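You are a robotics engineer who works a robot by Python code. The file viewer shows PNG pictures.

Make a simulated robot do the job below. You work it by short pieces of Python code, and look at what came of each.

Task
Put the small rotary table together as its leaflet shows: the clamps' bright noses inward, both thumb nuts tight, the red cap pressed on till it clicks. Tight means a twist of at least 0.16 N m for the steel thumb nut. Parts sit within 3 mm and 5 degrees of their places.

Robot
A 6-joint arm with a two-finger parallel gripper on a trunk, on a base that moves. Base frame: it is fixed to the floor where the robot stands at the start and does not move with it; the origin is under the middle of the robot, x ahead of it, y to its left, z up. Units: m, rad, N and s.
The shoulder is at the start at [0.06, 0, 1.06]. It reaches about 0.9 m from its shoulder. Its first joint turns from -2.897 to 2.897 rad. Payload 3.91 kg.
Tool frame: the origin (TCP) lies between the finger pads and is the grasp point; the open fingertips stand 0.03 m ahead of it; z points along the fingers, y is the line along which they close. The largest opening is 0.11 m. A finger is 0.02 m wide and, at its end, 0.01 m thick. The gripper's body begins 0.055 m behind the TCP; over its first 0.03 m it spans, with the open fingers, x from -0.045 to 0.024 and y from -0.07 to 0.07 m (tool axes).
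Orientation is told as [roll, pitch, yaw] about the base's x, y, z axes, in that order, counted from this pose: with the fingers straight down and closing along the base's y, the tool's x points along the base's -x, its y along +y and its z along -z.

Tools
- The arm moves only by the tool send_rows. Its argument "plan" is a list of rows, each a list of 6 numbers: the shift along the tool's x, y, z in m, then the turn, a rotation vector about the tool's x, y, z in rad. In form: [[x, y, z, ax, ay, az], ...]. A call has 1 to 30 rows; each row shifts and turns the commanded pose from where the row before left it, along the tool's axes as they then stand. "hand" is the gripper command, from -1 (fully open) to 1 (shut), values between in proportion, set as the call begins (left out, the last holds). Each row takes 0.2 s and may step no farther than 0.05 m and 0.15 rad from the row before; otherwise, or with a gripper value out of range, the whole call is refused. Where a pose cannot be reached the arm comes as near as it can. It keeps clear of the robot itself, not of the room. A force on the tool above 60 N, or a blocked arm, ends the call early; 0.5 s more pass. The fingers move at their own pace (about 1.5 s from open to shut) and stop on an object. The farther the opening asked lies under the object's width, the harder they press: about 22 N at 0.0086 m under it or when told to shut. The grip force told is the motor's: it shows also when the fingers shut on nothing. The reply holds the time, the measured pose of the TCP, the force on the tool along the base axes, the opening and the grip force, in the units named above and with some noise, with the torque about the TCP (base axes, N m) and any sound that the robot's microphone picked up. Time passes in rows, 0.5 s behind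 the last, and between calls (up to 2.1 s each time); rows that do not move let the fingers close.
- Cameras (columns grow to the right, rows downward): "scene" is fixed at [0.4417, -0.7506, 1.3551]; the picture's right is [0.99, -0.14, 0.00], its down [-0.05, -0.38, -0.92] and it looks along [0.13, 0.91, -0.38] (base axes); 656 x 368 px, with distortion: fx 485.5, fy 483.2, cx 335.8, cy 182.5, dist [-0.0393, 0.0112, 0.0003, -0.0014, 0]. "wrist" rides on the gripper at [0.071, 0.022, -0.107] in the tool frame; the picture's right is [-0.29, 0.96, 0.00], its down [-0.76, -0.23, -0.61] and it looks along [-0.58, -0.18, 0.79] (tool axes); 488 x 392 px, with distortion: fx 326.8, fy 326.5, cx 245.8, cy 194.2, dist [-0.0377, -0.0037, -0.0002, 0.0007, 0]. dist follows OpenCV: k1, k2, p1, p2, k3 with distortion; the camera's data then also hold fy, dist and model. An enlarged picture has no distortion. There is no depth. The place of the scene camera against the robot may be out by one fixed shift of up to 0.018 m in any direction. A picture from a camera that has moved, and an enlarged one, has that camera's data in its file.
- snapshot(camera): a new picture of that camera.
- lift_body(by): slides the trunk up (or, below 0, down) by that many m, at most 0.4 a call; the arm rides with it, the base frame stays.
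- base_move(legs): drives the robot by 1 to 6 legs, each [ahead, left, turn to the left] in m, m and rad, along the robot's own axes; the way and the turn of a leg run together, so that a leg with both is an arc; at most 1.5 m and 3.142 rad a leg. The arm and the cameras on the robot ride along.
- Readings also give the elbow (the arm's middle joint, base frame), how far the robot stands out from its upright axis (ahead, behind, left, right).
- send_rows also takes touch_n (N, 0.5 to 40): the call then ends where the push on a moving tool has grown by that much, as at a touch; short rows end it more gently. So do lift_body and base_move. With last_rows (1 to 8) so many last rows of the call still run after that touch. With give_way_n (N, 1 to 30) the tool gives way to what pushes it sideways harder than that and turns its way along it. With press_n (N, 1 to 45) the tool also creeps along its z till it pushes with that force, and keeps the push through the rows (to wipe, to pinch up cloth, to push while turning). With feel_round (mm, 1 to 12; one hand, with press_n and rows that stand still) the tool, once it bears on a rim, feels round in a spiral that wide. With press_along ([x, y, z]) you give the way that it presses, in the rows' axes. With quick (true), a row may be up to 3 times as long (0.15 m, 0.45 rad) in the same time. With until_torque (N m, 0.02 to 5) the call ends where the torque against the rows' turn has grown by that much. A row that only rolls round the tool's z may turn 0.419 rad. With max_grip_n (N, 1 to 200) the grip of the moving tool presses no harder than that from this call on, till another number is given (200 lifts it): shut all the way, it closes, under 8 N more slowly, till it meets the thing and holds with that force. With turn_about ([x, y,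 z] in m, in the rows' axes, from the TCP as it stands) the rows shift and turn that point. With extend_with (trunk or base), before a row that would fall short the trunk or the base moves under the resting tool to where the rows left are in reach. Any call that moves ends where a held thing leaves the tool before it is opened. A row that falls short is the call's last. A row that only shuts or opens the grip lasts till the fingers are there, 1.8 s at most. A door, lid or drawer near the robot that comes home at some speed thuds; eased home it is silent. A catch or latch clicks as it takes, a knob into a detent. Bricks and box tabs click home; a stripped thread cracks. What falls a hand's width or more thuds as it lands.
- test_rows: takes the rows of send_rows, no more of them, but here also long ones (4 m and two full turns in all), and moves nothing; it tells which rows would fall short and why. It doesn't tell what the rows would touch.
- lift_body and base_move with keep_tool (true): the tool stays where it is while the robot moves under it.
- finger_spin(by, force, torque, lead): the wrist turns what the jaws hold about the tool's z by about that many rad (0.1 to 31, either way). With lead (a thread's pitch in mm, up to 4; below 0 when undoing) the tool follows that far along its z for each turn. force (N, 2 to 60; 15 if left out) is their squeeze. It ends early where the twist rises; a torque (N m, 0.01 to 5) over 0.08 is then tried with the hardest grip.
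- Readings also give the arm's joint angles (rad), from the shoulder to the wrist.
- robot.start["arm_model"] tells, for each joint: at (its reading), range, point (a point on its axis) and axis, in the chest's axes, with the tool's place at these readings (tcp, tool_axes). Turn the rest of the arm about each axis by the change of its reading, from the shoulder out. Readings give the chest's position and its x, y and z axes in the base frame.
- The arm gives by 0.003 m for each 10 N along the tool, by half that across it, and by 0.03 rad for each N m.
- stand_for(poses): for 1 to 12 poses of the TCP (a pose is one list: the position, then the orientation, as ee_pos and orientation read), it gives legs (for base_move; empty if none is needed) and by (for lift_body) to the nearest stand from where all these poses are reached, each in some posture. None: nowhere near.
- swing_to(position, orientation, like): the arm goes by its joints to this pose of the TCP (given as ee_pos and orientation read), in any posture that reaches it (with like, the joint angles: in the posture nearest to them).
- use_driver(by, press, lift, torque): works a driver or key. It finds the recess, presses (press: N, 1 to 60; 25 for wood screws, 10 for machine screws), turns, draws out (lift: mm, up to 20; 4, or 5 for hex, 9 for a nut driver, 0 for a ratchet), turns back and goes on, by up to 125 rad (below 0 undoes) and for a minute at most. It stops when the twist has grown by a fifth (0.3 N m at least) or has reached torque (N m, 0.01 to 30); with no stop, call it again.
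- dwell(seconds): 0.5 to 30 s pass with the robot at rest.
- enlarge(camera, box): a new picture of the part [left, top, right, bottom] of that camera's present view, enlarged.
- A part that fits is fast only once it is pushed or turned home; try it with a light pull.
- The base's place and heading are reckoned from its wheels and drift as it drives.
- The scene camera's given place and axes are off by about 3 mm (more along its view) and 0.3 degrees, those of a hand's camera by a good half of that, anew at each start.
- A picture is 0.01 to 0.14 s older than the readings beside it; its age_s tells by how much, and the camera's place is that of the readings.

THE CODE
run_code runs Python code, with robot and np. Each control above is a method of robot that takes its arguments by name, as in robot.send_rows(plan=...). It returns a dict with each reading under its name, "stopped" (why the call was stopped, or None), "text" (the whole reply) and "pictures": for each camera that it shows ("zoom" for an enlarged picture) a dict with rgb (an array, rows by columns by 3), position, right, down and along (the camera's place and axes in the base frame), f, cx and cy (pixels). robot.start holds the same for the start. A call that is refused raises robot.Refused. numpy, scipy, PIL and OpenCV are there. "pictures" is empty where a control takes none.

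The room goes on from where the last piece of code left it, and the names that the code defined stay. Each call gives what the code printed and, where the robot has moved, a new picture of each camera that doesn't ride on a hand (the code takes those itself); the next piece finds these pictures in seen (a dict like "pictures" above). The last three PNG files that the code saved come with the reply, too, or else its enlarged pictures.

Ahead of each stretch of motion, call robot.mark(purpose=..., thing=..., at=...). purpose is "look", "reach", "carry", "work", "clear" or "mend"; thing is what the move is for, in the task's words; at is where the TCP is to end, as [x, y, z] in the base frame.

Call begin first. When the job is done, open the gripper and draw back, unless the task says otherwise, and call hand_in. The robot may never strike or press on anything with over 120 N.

Request:
begin()

```text
The code runs in /workdir/runs/start0.
t: 0.0
ee_pos: [0.3084, -0.2503, 1.2382]
orientation: [0.0, 0.0, -0.001]
wrist_force: [1.3, 0.2, -0.6]
torque: [-0.01, 0.0, 0.0]
finger_gap: 0.1099
grasp_force: 0.0
joint angles: [0.791, 0.126, 0.0, 1.302, 0.0, 1.712, -0.791]
elbow: [0.0696, -0.0117, 1.4261]
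trunk travel left (down, up): [-0.5, 0.09]
robot x, y, heading: [-0.0014, 0.0005, -0.003]
stands out: [0.363, 0.296, 0.296, 0.321]
chest position: [0.0003, 0.0, 1.0597]
chest axes: [[1.0, 0.0, -0.0001], [0.0, 1.0, 0.0], [0.0001, 0.0, 1.0]]
at 0 s; pictures: scene
```

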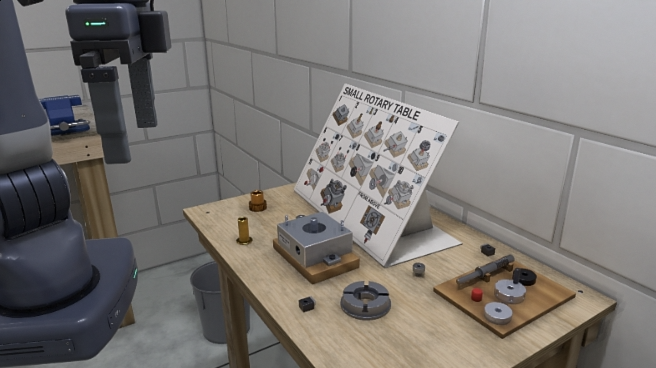

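```python
import json
from PIL import Image
print({k:v for k,v in robot.start.items() if k not in('pictures','text')})
def save(p,name):
    Image.fromarray(p['rgb']).save(name)
r=robot.enlarge(camera='scene',box=[285,75,470,270]); print(r['text']); z=r['pictures']['zoom']; print({k:v for k,v in z.items() if k!='rgb'}, z['rgb'].shape); save(z,'a.png')
r=robot.enlarge(camera='scene',box=[220,180,420,330]); save(r['pictures']['zoom'],'b.png')
r=robot.enlarge(camera='scene',box=[400,220,600,350]); save(r['pictures']['zoom'],'c.png')
```

```text
{'stopped': None, 't': 0.0, 'ee_pos': [0.3084, -0.2503, 1.2382], 'orientation': [0.0, 0.0, -0.001], 'wrist_force': [1.3, 0.2, -0.6], 'torque': [-0.01, 0.0, 0.0], 'finger_gap': 0.1099, 'grasp_force': 0.0, 'joint angles': [0.791, 0.126, 0.0, 1.302, 0.0, 1.712, -0.791], 'elbow': [0.0696, -0.0117, 1.4261], 'trunk travel left (down, up)': [-0.5, 0.09], 'robot x, y, heading': [-0.0014, 0.0005, -0.003], 'stands out': [0.363, 0.296, 0.296, 0.321], 'chest position': [0.0003, 0.0, 1.0597], 'chest axes': [[1.0, 0.0, -0.0001], [0.0, 1.0, 0.0], [0.0001, 0.0, 1.0]], 'arm_model': {'at': [0.78994, 0.12636, 0.0, 1.30254, -0.00017, 1.71287, -0.78994], 'range': [[-2.86234, 2.86234], [-1.46608, 2.05949], [0.0, 0.0], [0.03491, 2.6529], [-2.86234, 2.86234], [-2.00713, 2.00713], [-3.00197, 3.00197]], 'point': [[0.0599, 0.0, -0.1655], [0.0599, 0.0, 0.0002], [0.0695, -0.0098, 0.1085], [0.0711, -0.0115, 0.365], [0.1491, -0.0901, 0.3506], [0.3083, -0.2508, 0.3829], [0.3083, -0.2508, 0.3129]], 'axis': [[0.0001, 0.0, -1.0], [0.7103, 0.7039, 0.0001], [0.0, 0.0, 0.0], [0.7103, 0.7039, 0.0001], [0.6968, -0.7032, 0.1416], [0.7103, 0.7039, 0.0], [0.0, 0.0, -1.0]], 'slides': [False, False, False, False, False, False, False], 'tcp': [0.3083, -0.2508, 0.1779], 'tool_axes':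 [[-1.0, 0.0, 0.0], [0.0, 1.0, 0.0], [0.0, 0.0, -1.0]]}}
1.89 times; it has an f, cx and cy of its own
{'position': array([ 0.4417, -0.7506,  1.3551]), 'right': array([ 0.9903, -0.1392,  0.    ]), 'down': array([-0.0534, -0.3797, -0.9236]), 'along': array([ 0.1286,  0.9146, -0.3834]), 'f': 919.4, 'cx': 248.2, 'cy': 205.7, 'age_s': 0.052} (373, 656, 3)
at 0 s; pictures: a.png, b.png, c.png
```

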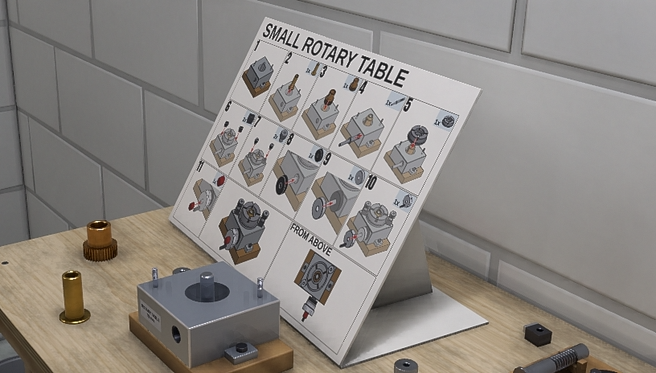

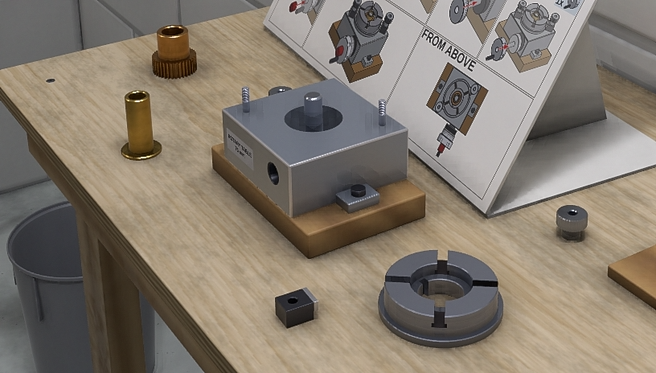

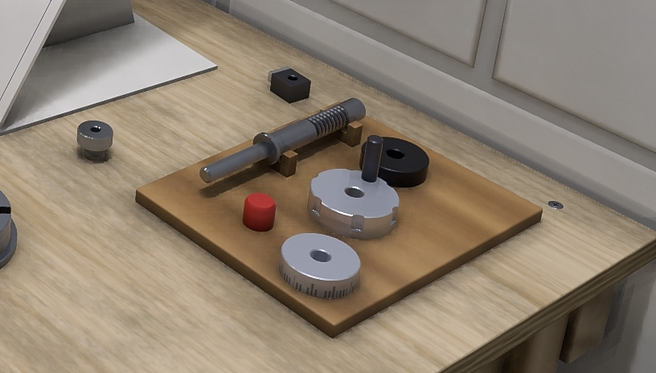

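```python
def zoom(box,name,cam='scene',up=1):
    r=robot.enlarge(camera=cam,box=box); z=r['pictures']['zoom']
    im=Image.fromarray(z['rgb'])
    if up!=1: im=im.resize((int(im.width*up),int(im.height*up)),Image.LANCZOS)
    im.save(name); print(name,r['text'],z['rgb'].shape)
    return z
z=zoom([325,95,395,150],'a.png',up=2)
z=zoom([380,110,450,175],'b.png',up=2)
z=zoom([305,128,375,183],'c.png',up=2)
```

```text
a.png 6.73 times; it has an f, cx and cy of its own (373, 656, 3)
b.png 5.69 times; it has an f, cx and cy of its own (373, 656, 3)
c.png 6.75 times; it has an f, cx and cy of its own (373, 656, 3)
at 0 s; pictures: a.png, b.png, c.png
```

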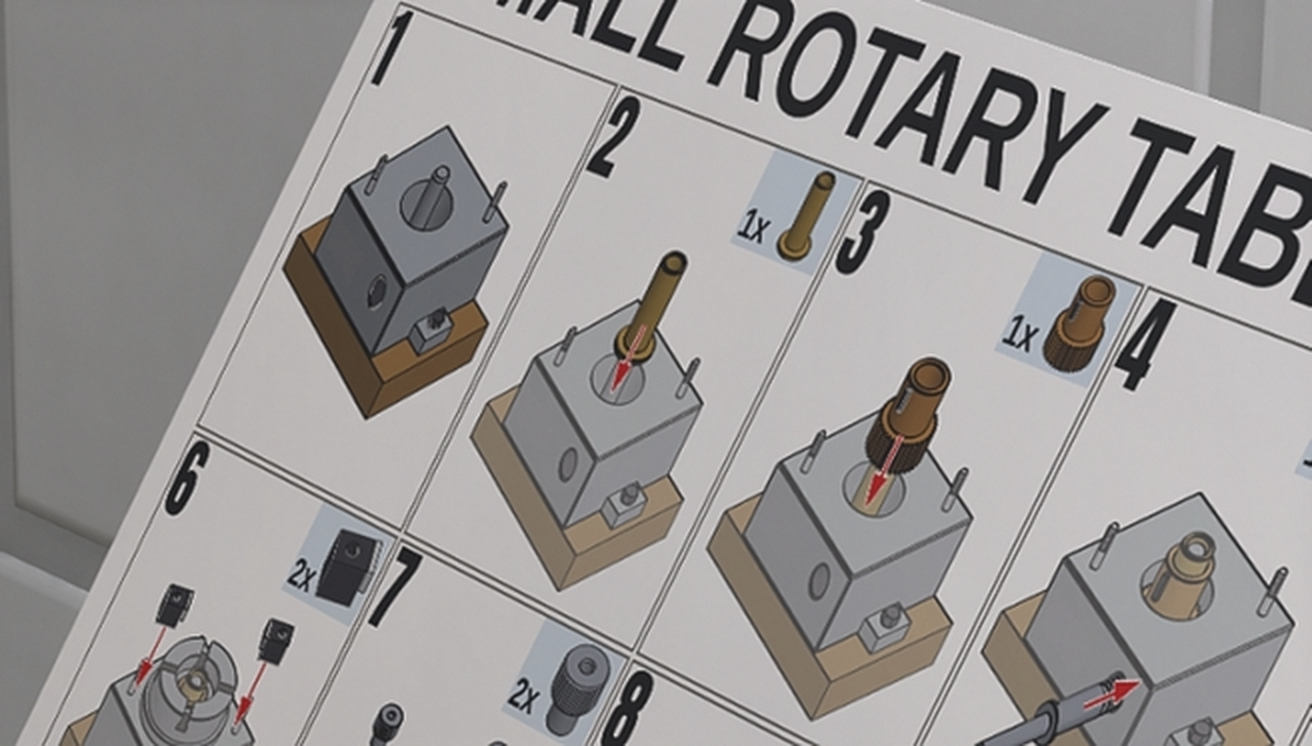

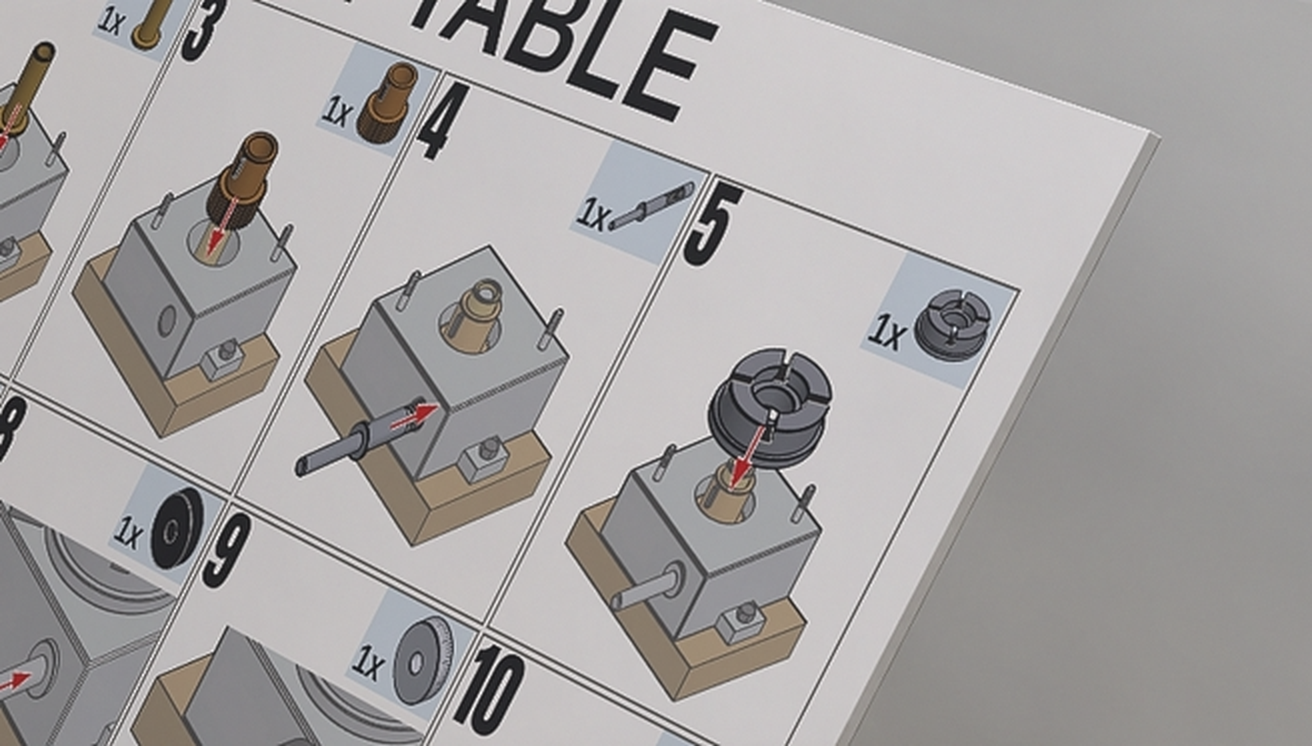

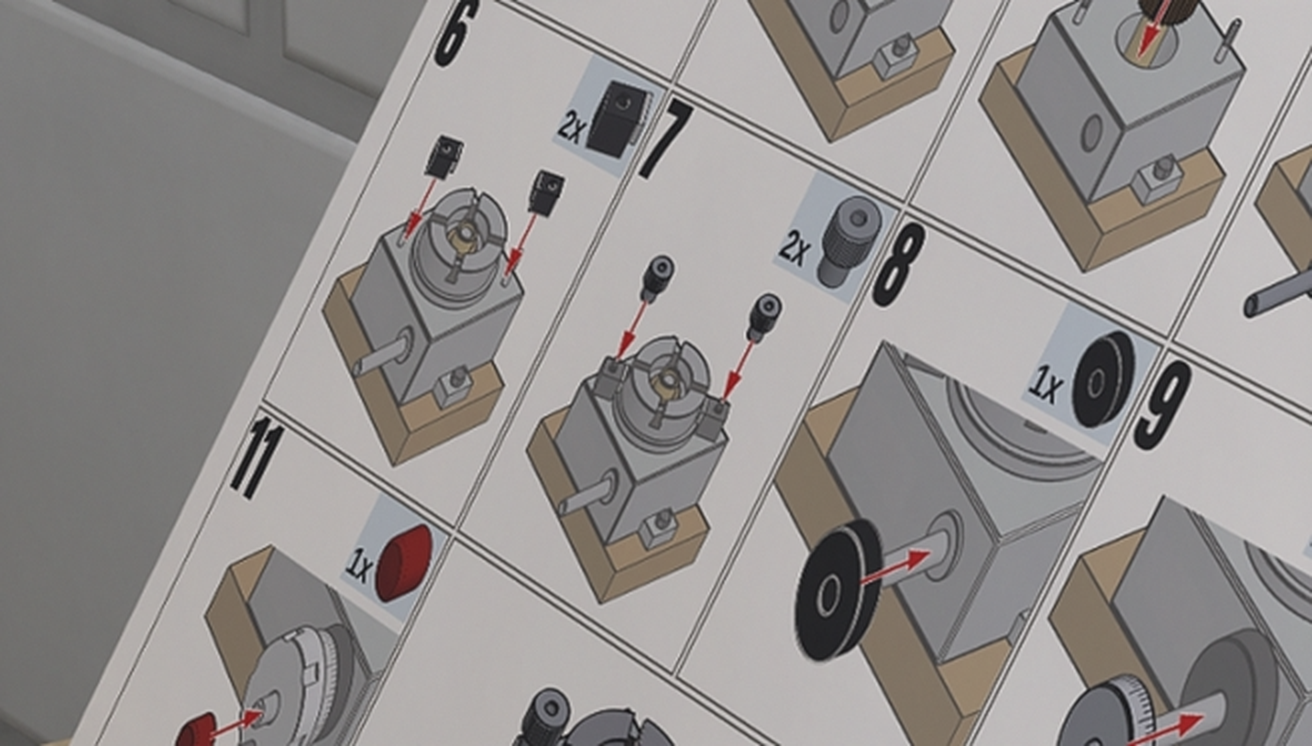

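```python
z=zoom([345,148,425,213],'a.png',up=2)
z=zoom([295,160,365,220],'b.png',up=2)
z=zoom([340,192,410,255],'c.png',up=2)
```

```text
a.png 5.70 times; it has an f, cx and cy of its own (373, 656, 3)
b.png 6.18 times; it has an f, cx and cy of its own (373, 656, 3)
c.png 5.88 times; it has an f, cx and cy of its own (373, 656, 3)
at 0 s; pictures: a.png, b.png, c.png
```

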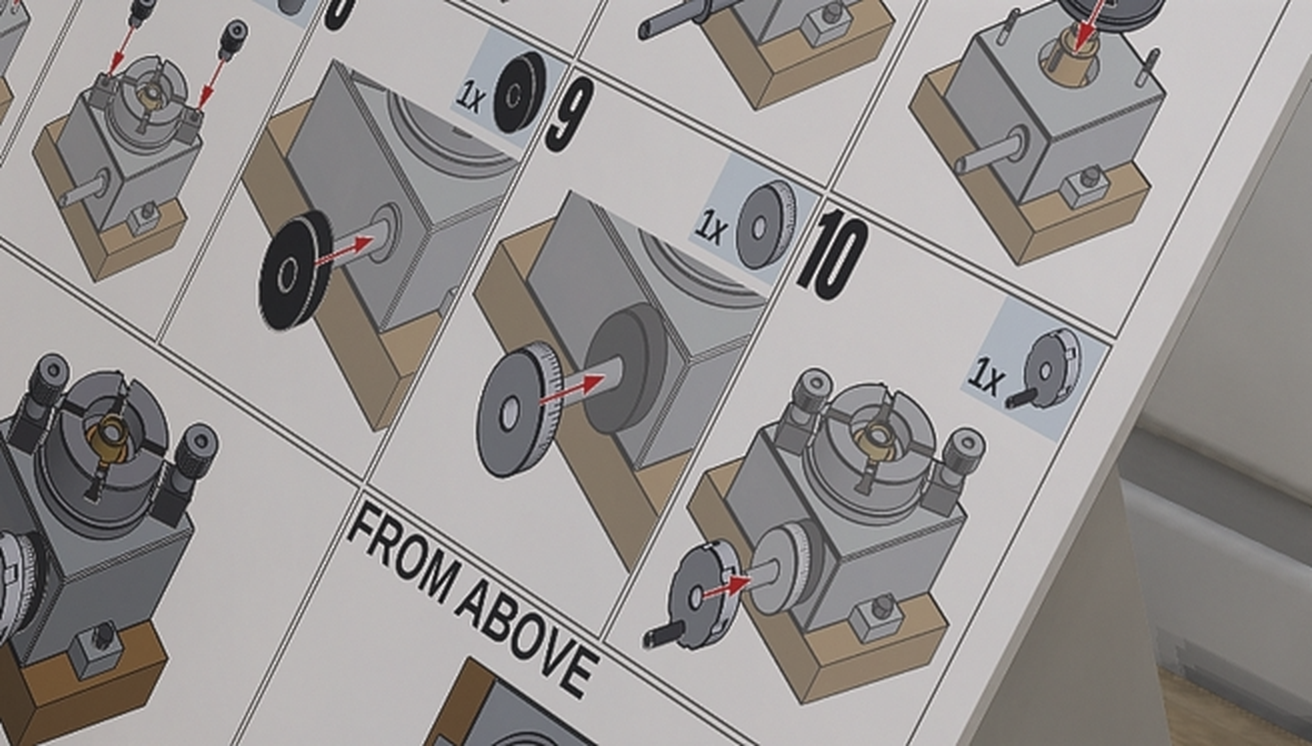

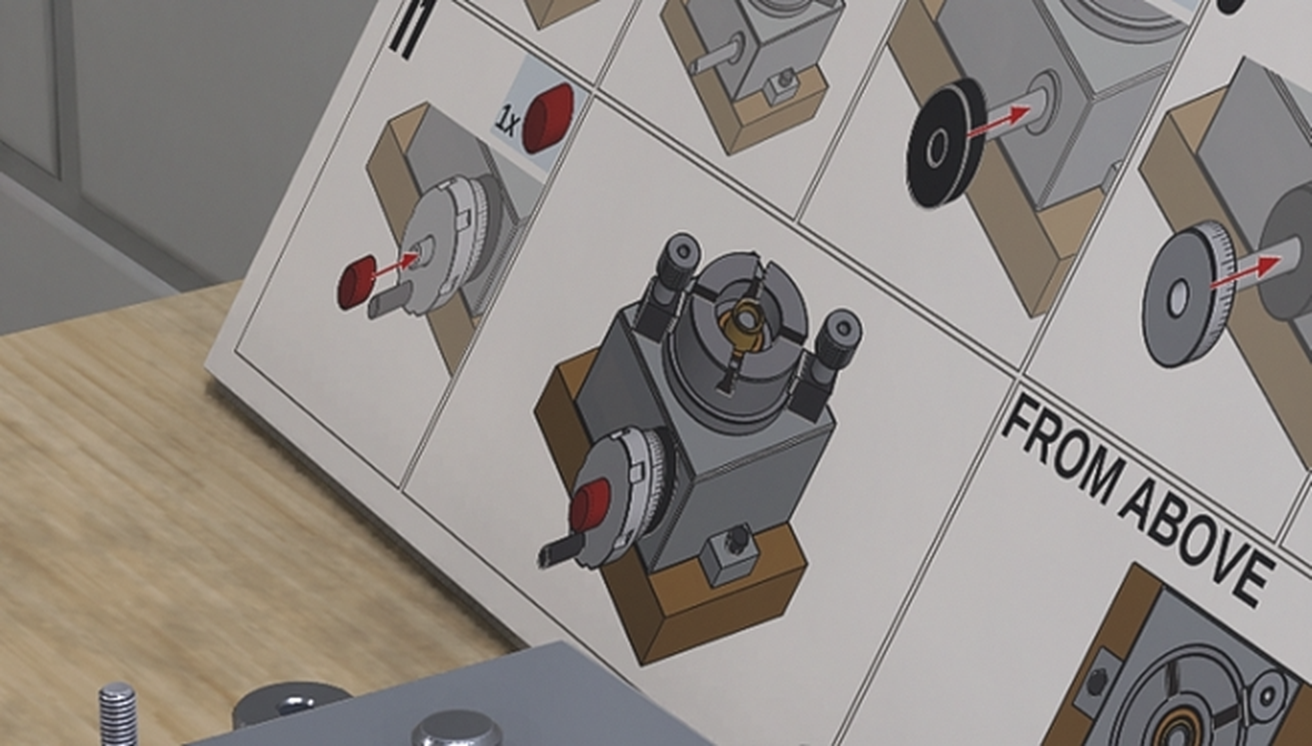

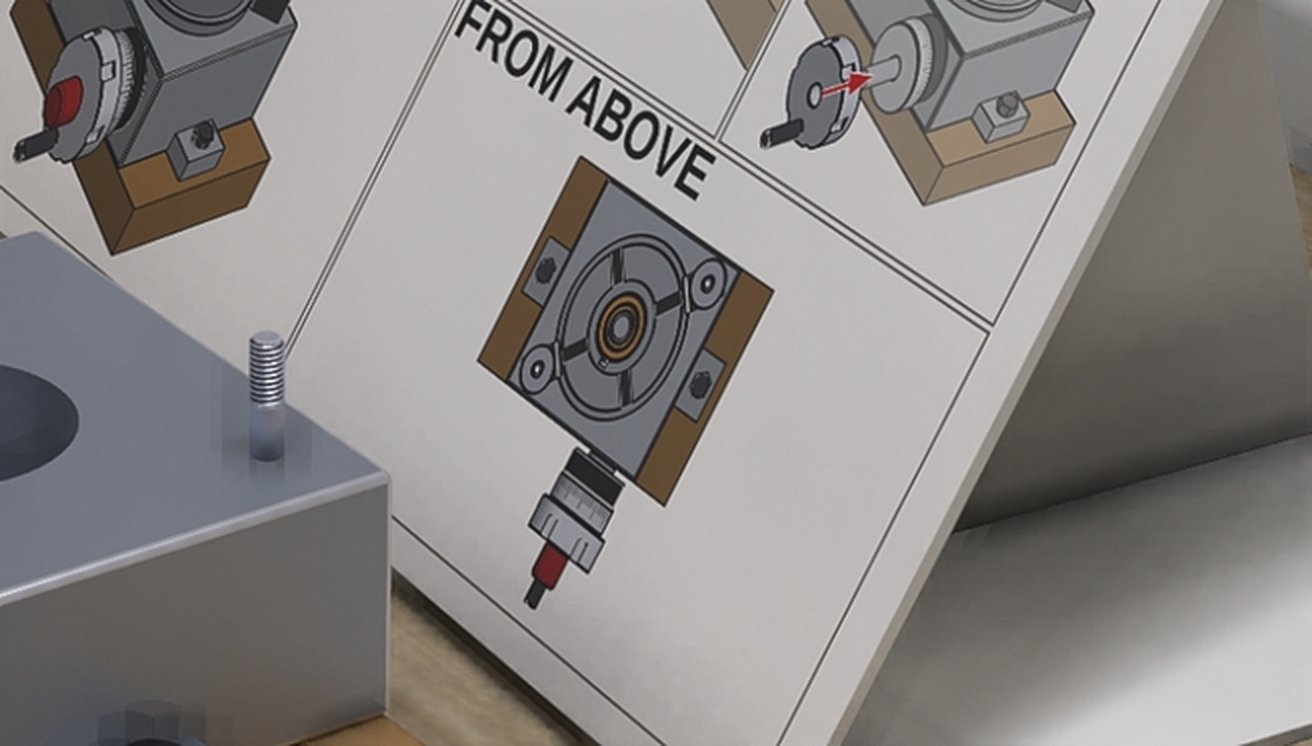

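```python
z1=zoom([225,185,300,250],'a.png',up=2)
z2=zoom([268,205,368,285],'b.png',up=2)
z3=zoom([290,272,400,325],'c.png',up=2)
```

```text
a.png 5.70 times; it has an f, cx and cy of its own (373, 656, 3)
b.png 4.63 times; it has an f, cx and cy of its own (373, 656, 3)
c.png 5.94 times; it has an f, cx and cy of its own (373, 656, 3)
at 0 s; pictures: a.png, b.png, c.png
```

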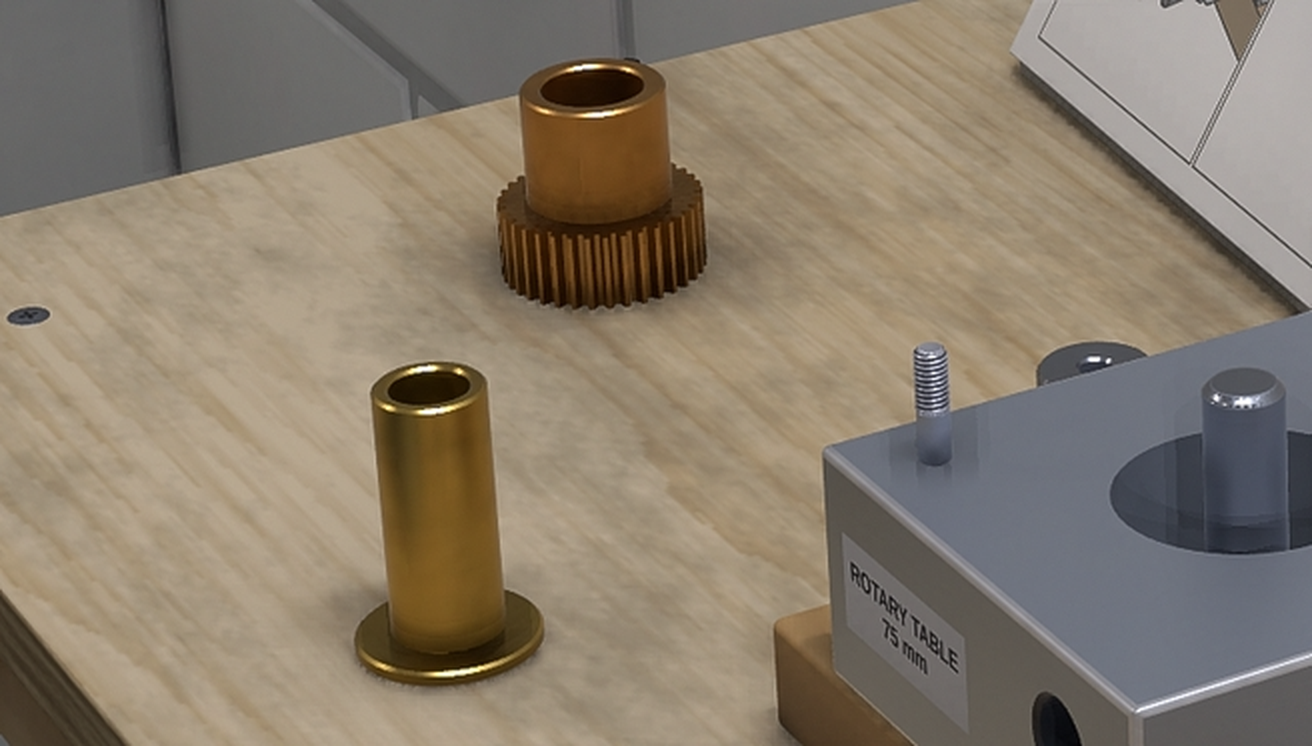

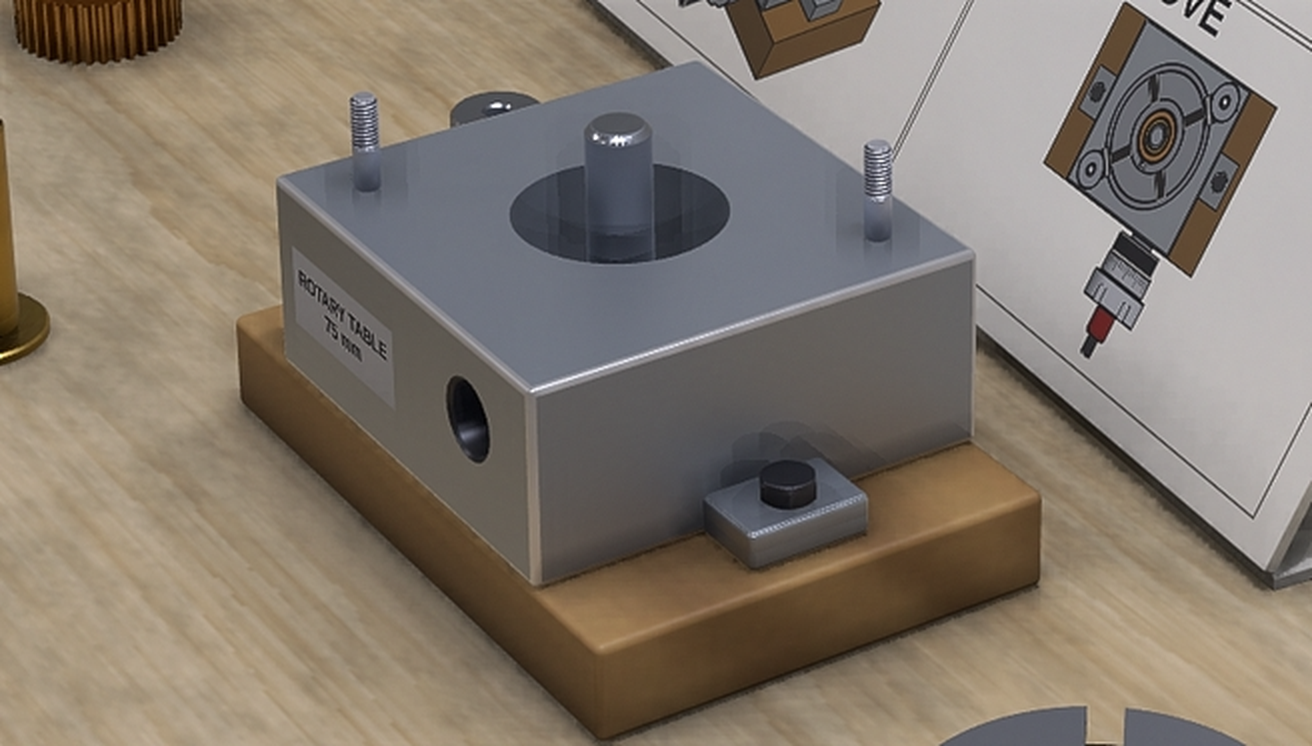

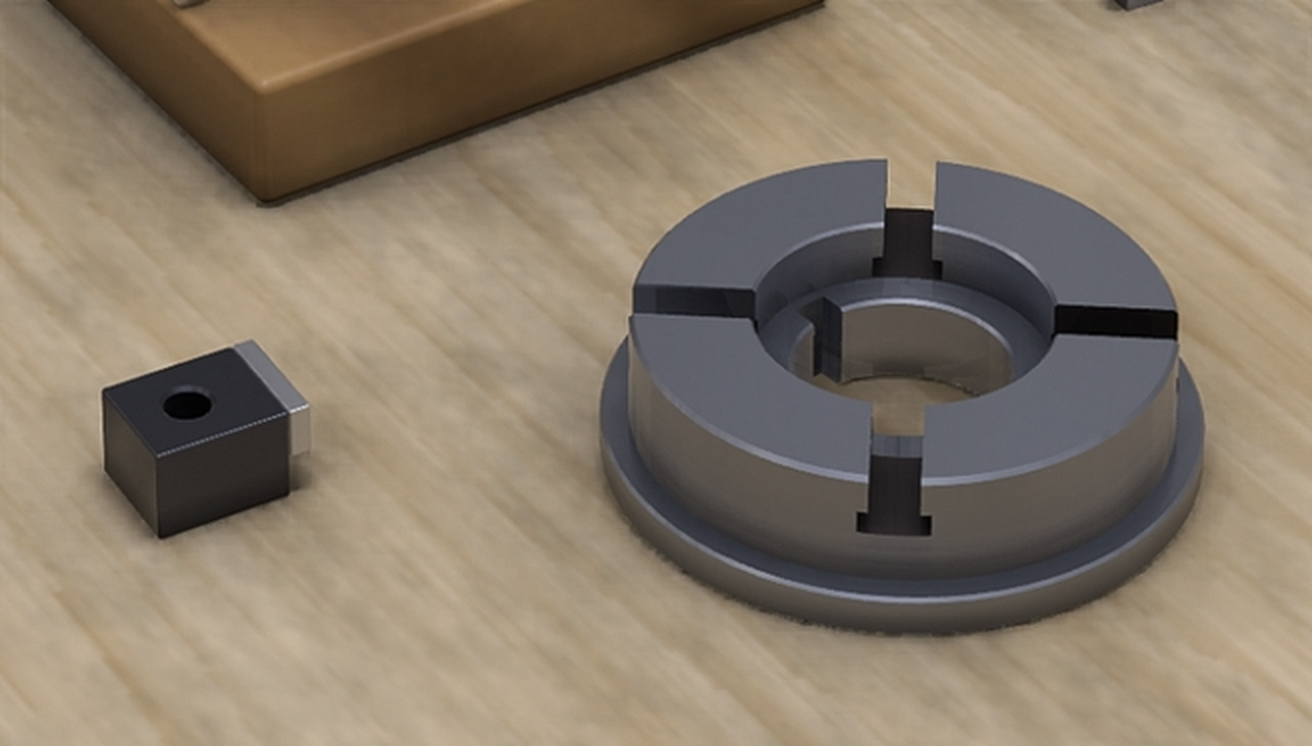

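```python
z4=zoom([440,240,545,300],'a.png',up=2)
z5=zoom([450,270,550,330],'b.png',up=2)
w=robot.snapshot(camera='wrist'); print(w['text']); save(w['pictures']['wrist'],'c.png')
print({k:v for k,v in w['pictures']['wrist'].items() if k!='rgb'})
```

```text
a.png 6.08 times; it has an f, cx and cy of its own (373, 656, 3)
b.png 6.05 times; it has an f, cx and cy of its own (373, 656, 3)
taken
{'position': array([ 0.2376, -0.2294,  1.3459]), 'right': array([ 2.901e-01,  9.570e-01, -6.000e-04]), 'down': array([ 0.7605, -0.2302,  0.6072]), 'along': array([ 0.5809, -0.1767, -0.7946]), 'f': 326.8, 'cx': 245.8, 'cy': 194.2, 'fy': 326.5, 'dist': array([-0.0377, -0.0037, -0.0002,  0.0007,  0.    ]), 'model': 'radial', 'age_s': 0.045}
at 0 s; pictures: a.png, b.png, c.png
```

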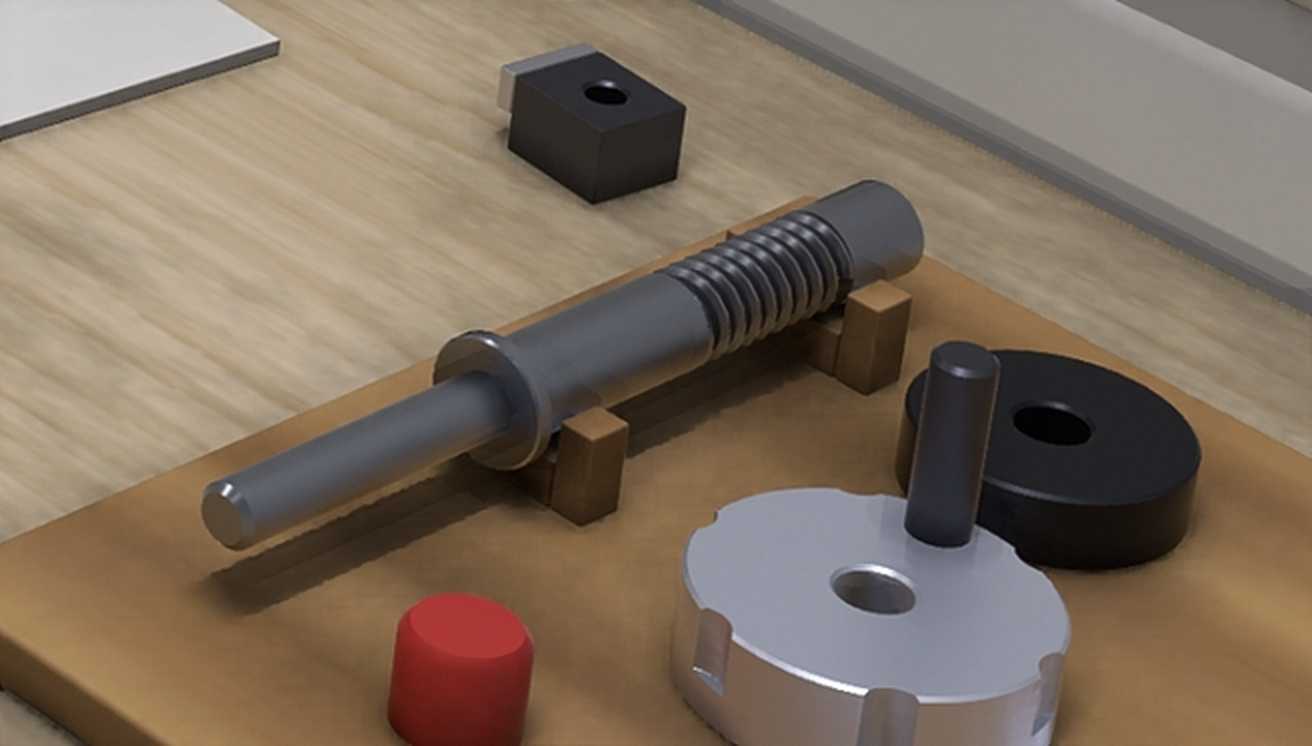

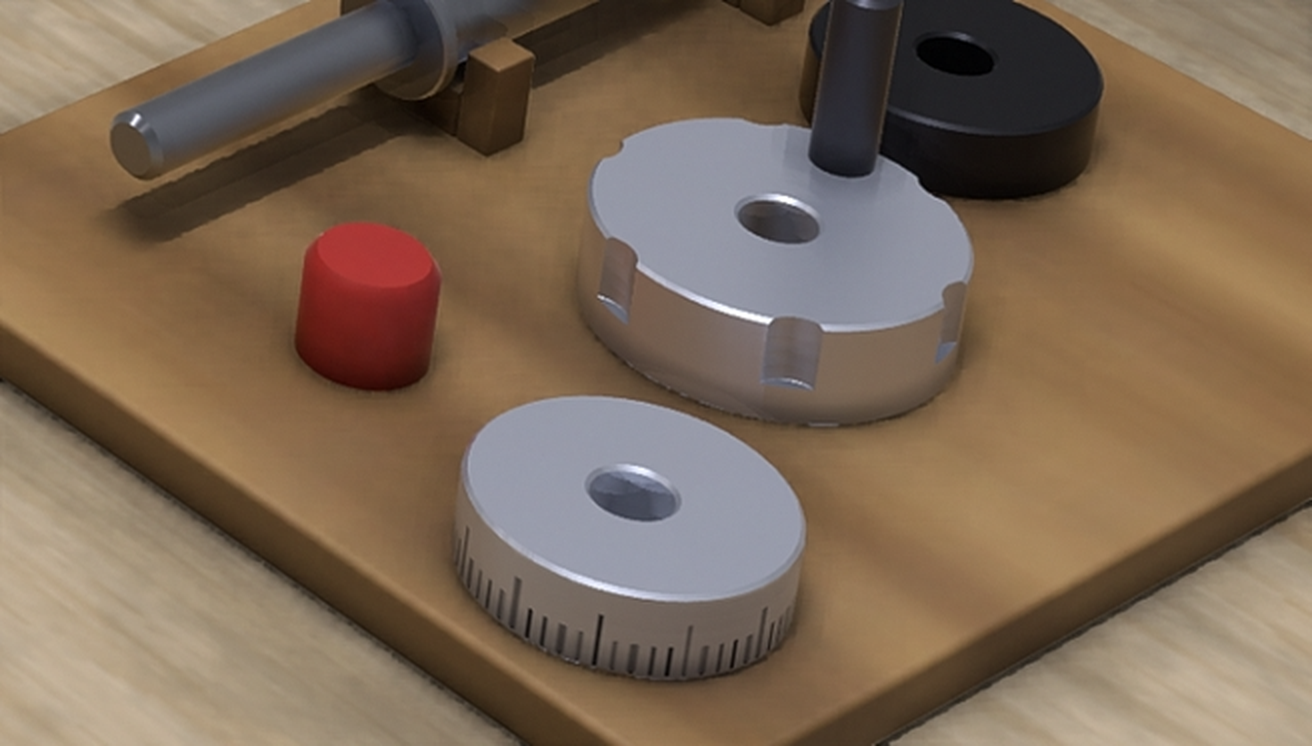

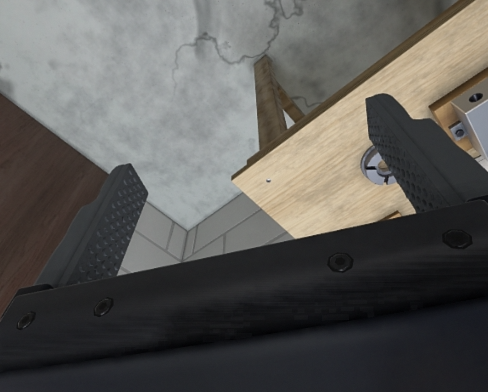

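```python
import cv2, pickle, os
from scipy.spatial.transform import Rotation as Rot
from scipy.optimize import least_squares
np.set_printoptions(precision=4,suppress=True,linewidth=150)
PICS={}
def zoom(box,name,cam='scene',up=2,key=None):
    r=robot.enlarge(camera=cam,box=[int(round(b)) for b in box]); z=dict(r['pictures']['zoom']); z['cam']=cam
    if name:
        im=Image.fromarray(z['rgb'])
        if up!=1: im=im.resize((int(im.width*up),int(im.height*up)),Image.LANCZOS)
        im.save(name)
    if key: PICS[key]=z
    return z
wz1=zoom([400,60,488,170],'a.png','wrist',key='w0a')
wz2=zoom([215,130,315,210],'b.png','wrist',key='w0b')
wz3=zoom([340,130,430,230],'c.png','wrist',key='w0c')
for z in (wz1,wz2,wz3): print({k:v for k,v in z.items() if k!='rgb'},z['rgb'].shape)
```

```text
{'position': array([ 0.2376, -0.2294,  1.3459]), 'right': array([ 0.2901,  0.957 , -0.0006]), 'down': array([ 0.7605, -0.2302,  0.6072]), 'along': array([ 0.5809, -0.1767, -0.7946]), 'f': 1122.8, 'cx': -403.3, 'cy': 475.5, 'age_s': 0.045, 'cam': 'wrist'} (392, 488, 3)
{'position': array([ 0.2376, -0.2294,  1.3459]), 'right': array([ 0.2901,  0.957 , -0.0006]), 'down': array([ 0.7605, -0.2302,  0.6072]), 'along': array([ 0.5809, -0.1767, -0.7946]), 'f': 1590.6, 'cx': 150.2, 'cy': 313.9, 'age_s': 0.045, 'cam': 'wrist'} (392, 488, 3)
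{'position': array([ 0.2376, -0.2294,  1.3459]), 'right': array([ 0.2901,  0.957 , -0.0006]), 'down': array([ 0.7605, -0.2302,  0.6072]), 'along': array([ 0.5809, -0.1767, -0.7946]), 'f': 1262.6, 'cx': -299.1, 'cy': 251.4, 'age_s': 0.045, 'cam': 'wrist'} (392, 488, 3)
at 0 s; pictures: a.png, b.png, c.png
```

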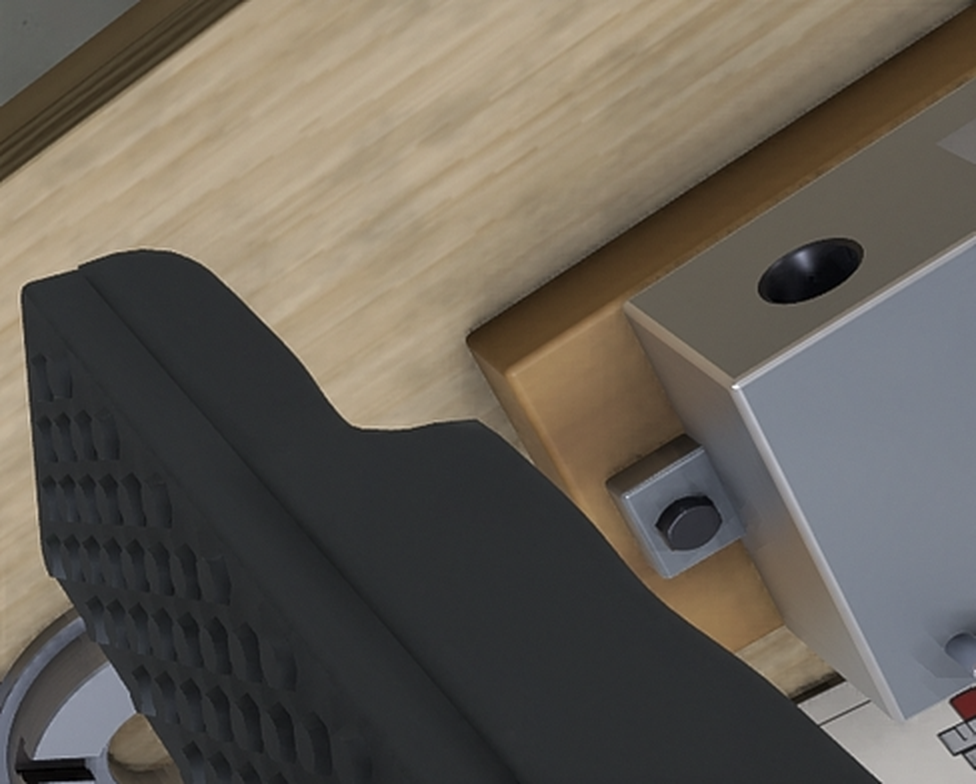

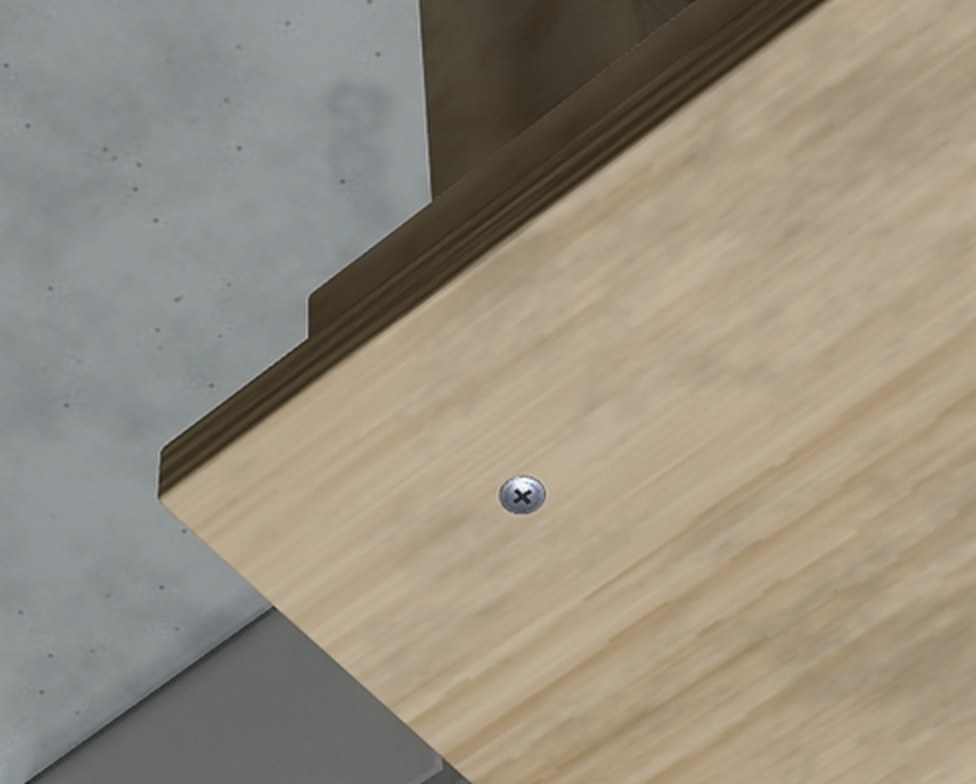

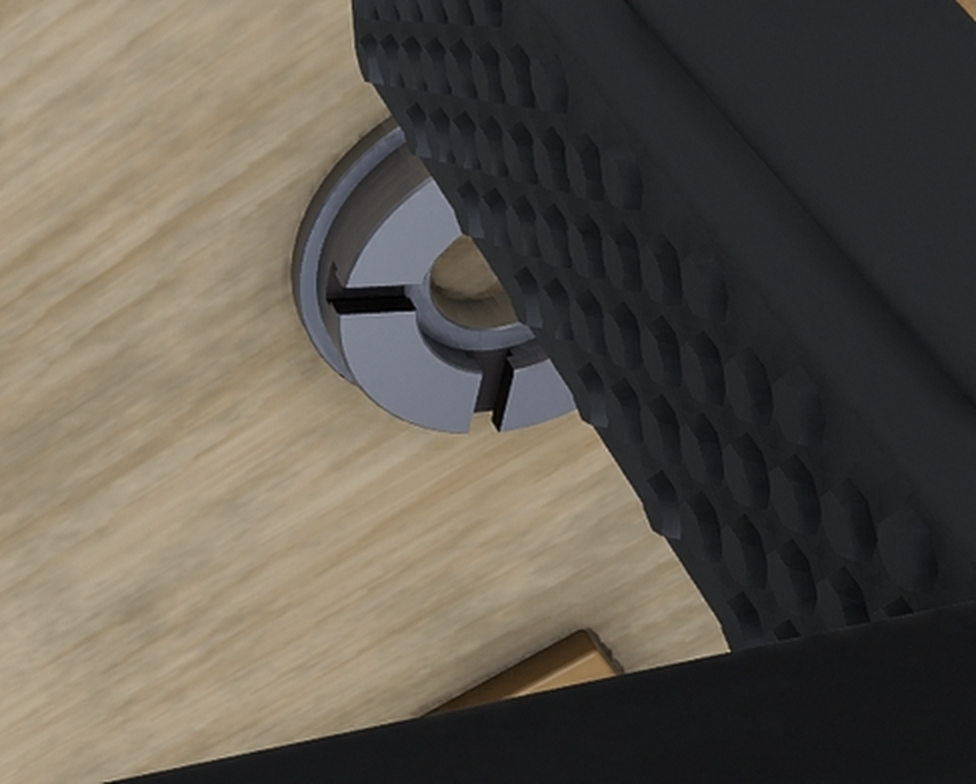

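```python
def camR(p): 
    M=np.array([p['right'],p['down'],p['along']],float)
    U,_,Vt=np.linalg.svd(M); return U@Vt
def ray(p,u,v,up=1):
    u=(u+.5)/up-.5; v=(v+.5)/up-.5
    if 'dist' in p and p['dist'] is not None:
        K=np.array([[p['f'],0,p['cx']],[0,p.get('fy',p['f']),p['cy']],[0,0,1]])
        x,y=cv2.undistortPoints(np.array([[[u,v]]],float),K,np.array(p['dist'],float))[0,0]
    else:
        x=(u-p['cx'])/p['f']; y=(v-p['cy'])/p.get('fy',p['f'])
    d=camR(p).T@np.array([x,y,1.]); return np.array(p['position'],float),d/np.linalg.norm(d)
def proj(p,X,up=1):
    X=np.atleast_2d(X); c=(X-np.array(p['position']))@camR(p).T
    x=c[:,0]/c[:,2]; y=c[:,1]/c[:,2]
    if 'dist' in p and p['dist'] is not None:
        k1,k2,p1,p2,k3=p['dist']; r2=x*x+y*y; s=1+k1*r2+k2*r2**2+k3*r2**3
        x,y=x*s+2*p1*x*y+p2*(r2+2*x*x), y*s+p1*(r2+2*y*y)+2*p2*x*y
    u=p['f']*x+p['cx']; v=p.get('fy',p['f'])*y+p['cy']
    return np.stack([(u+.5)*up-.5,(v+.5)*up-.5],1)
def onz(p,u,v,z,up=1):
    o,d=ray(p,u,v,up); return o+d*(z-o[2])/d[2]
def tri(rays):
    A=np.zeros((3,3)); b=np.zeros(3)
    for o,d in rays:
        M=np.eye(3)-np.outer(d,d); A+=M; b+=M@o
    X=np.linalg.solve(A,b)
    return X,[np.linalg.norm((np.eye(3)-np.outer(d,d))@(X-o)) for o,d in rays]
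pairs={'topFR':((531,392),(737,386)),'topBR':((975,255),(900,720)),'botFR':((537,586),(627,303)),'boardbot':((603,741),(467,338)),'boardtop':((600,648),(511,373)),'hole':((468,419),(811,271)),'bolt':((788,473),(693,524))}
for k,(a,b) in pairs.items():
    X,e=tri([ray(z2,*a,up=2),ray(wz1,*b,up=2)]); print(k,X,np.round(e,4))
```

```text
topFR [0.4962 0.0094 0.9187] [0.0062 0.0062]
topBR [0.5899 0.0517 0.9191] [0.006 0.006]
botFR [0.4965 0.01   0.8743] [0.0062 0.0062]
boardbot [ 0.507  -0.0128  0.8524] [0.0062 0.0062]
boardtop [ 0.5067 -0.0126  0.8735] [0.0061 0.0061]
hole [0.485  0.0309 0.901 ] [0.0063 0.0063]
bolt [0.5472 0.0208 0.889 ] [0.0056 0.0056]
at 0 s; pictures: none, as the robot has not moved
```

```python
def pose(r):
    p=np.array(r['ee_pos'],float); R=Rot.from_euler('xyz',r['orientation']).as_matrix()@np.diag([-1.,1,-1]); return p,R
def overlay(p,pts,name,up=2,col=(255,0,0),lines=None,rad=2):
    im=cv2.resize(p['rgb'],None,fx=up,fy=up,interpolation=cv2.INTER_CUBIC)
    if pts is not None and len(pts):
        for u,v in proj(p,np.array(pts),up): cv2.circle(im,(int(round(u*16)),int(round(v*16))),rad*16,col,-1,cv2.LINE_AA,4)
    for L in (lines or []):
        q=proj(p,np.array(L),up); cv2.polylines(im,[np.round(q*16).astype(np.int32)],False,(0,255,0),1,cv2.LINE_AA,4)
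    Image.fromarray(im).save(name)
p0,R0=pose(robot.start)
zf=zoom([70,95,190,175],None,key='s_fing0')
tips=[p0+R0@np.array([x,y,0.03]) for x in(-.01,.01) for y in(-.065,-.055,.055,.065)]
overlay(zf,tips,'a.png')
print(proj(zf,np.array(tips),2))
zf2=zoom([40,0,200,170],'b.png')
wf=robot.snapshot(camera='wrist')['pictures']['wrist']
overlay(wf,tips,'c.png')
```

```text
[[701.7554 581.9135]
 [725.9154 548.9247]
 [938.4759 258.6889]
 [953.9948 237.4989]
 [488.6299 591.3699]
 [517.3077 557.9977]
 [769.3207 264.7314]
 [787.6993 243.3443]]
at 0 s; pictures: a.png, b.png, c.png
```

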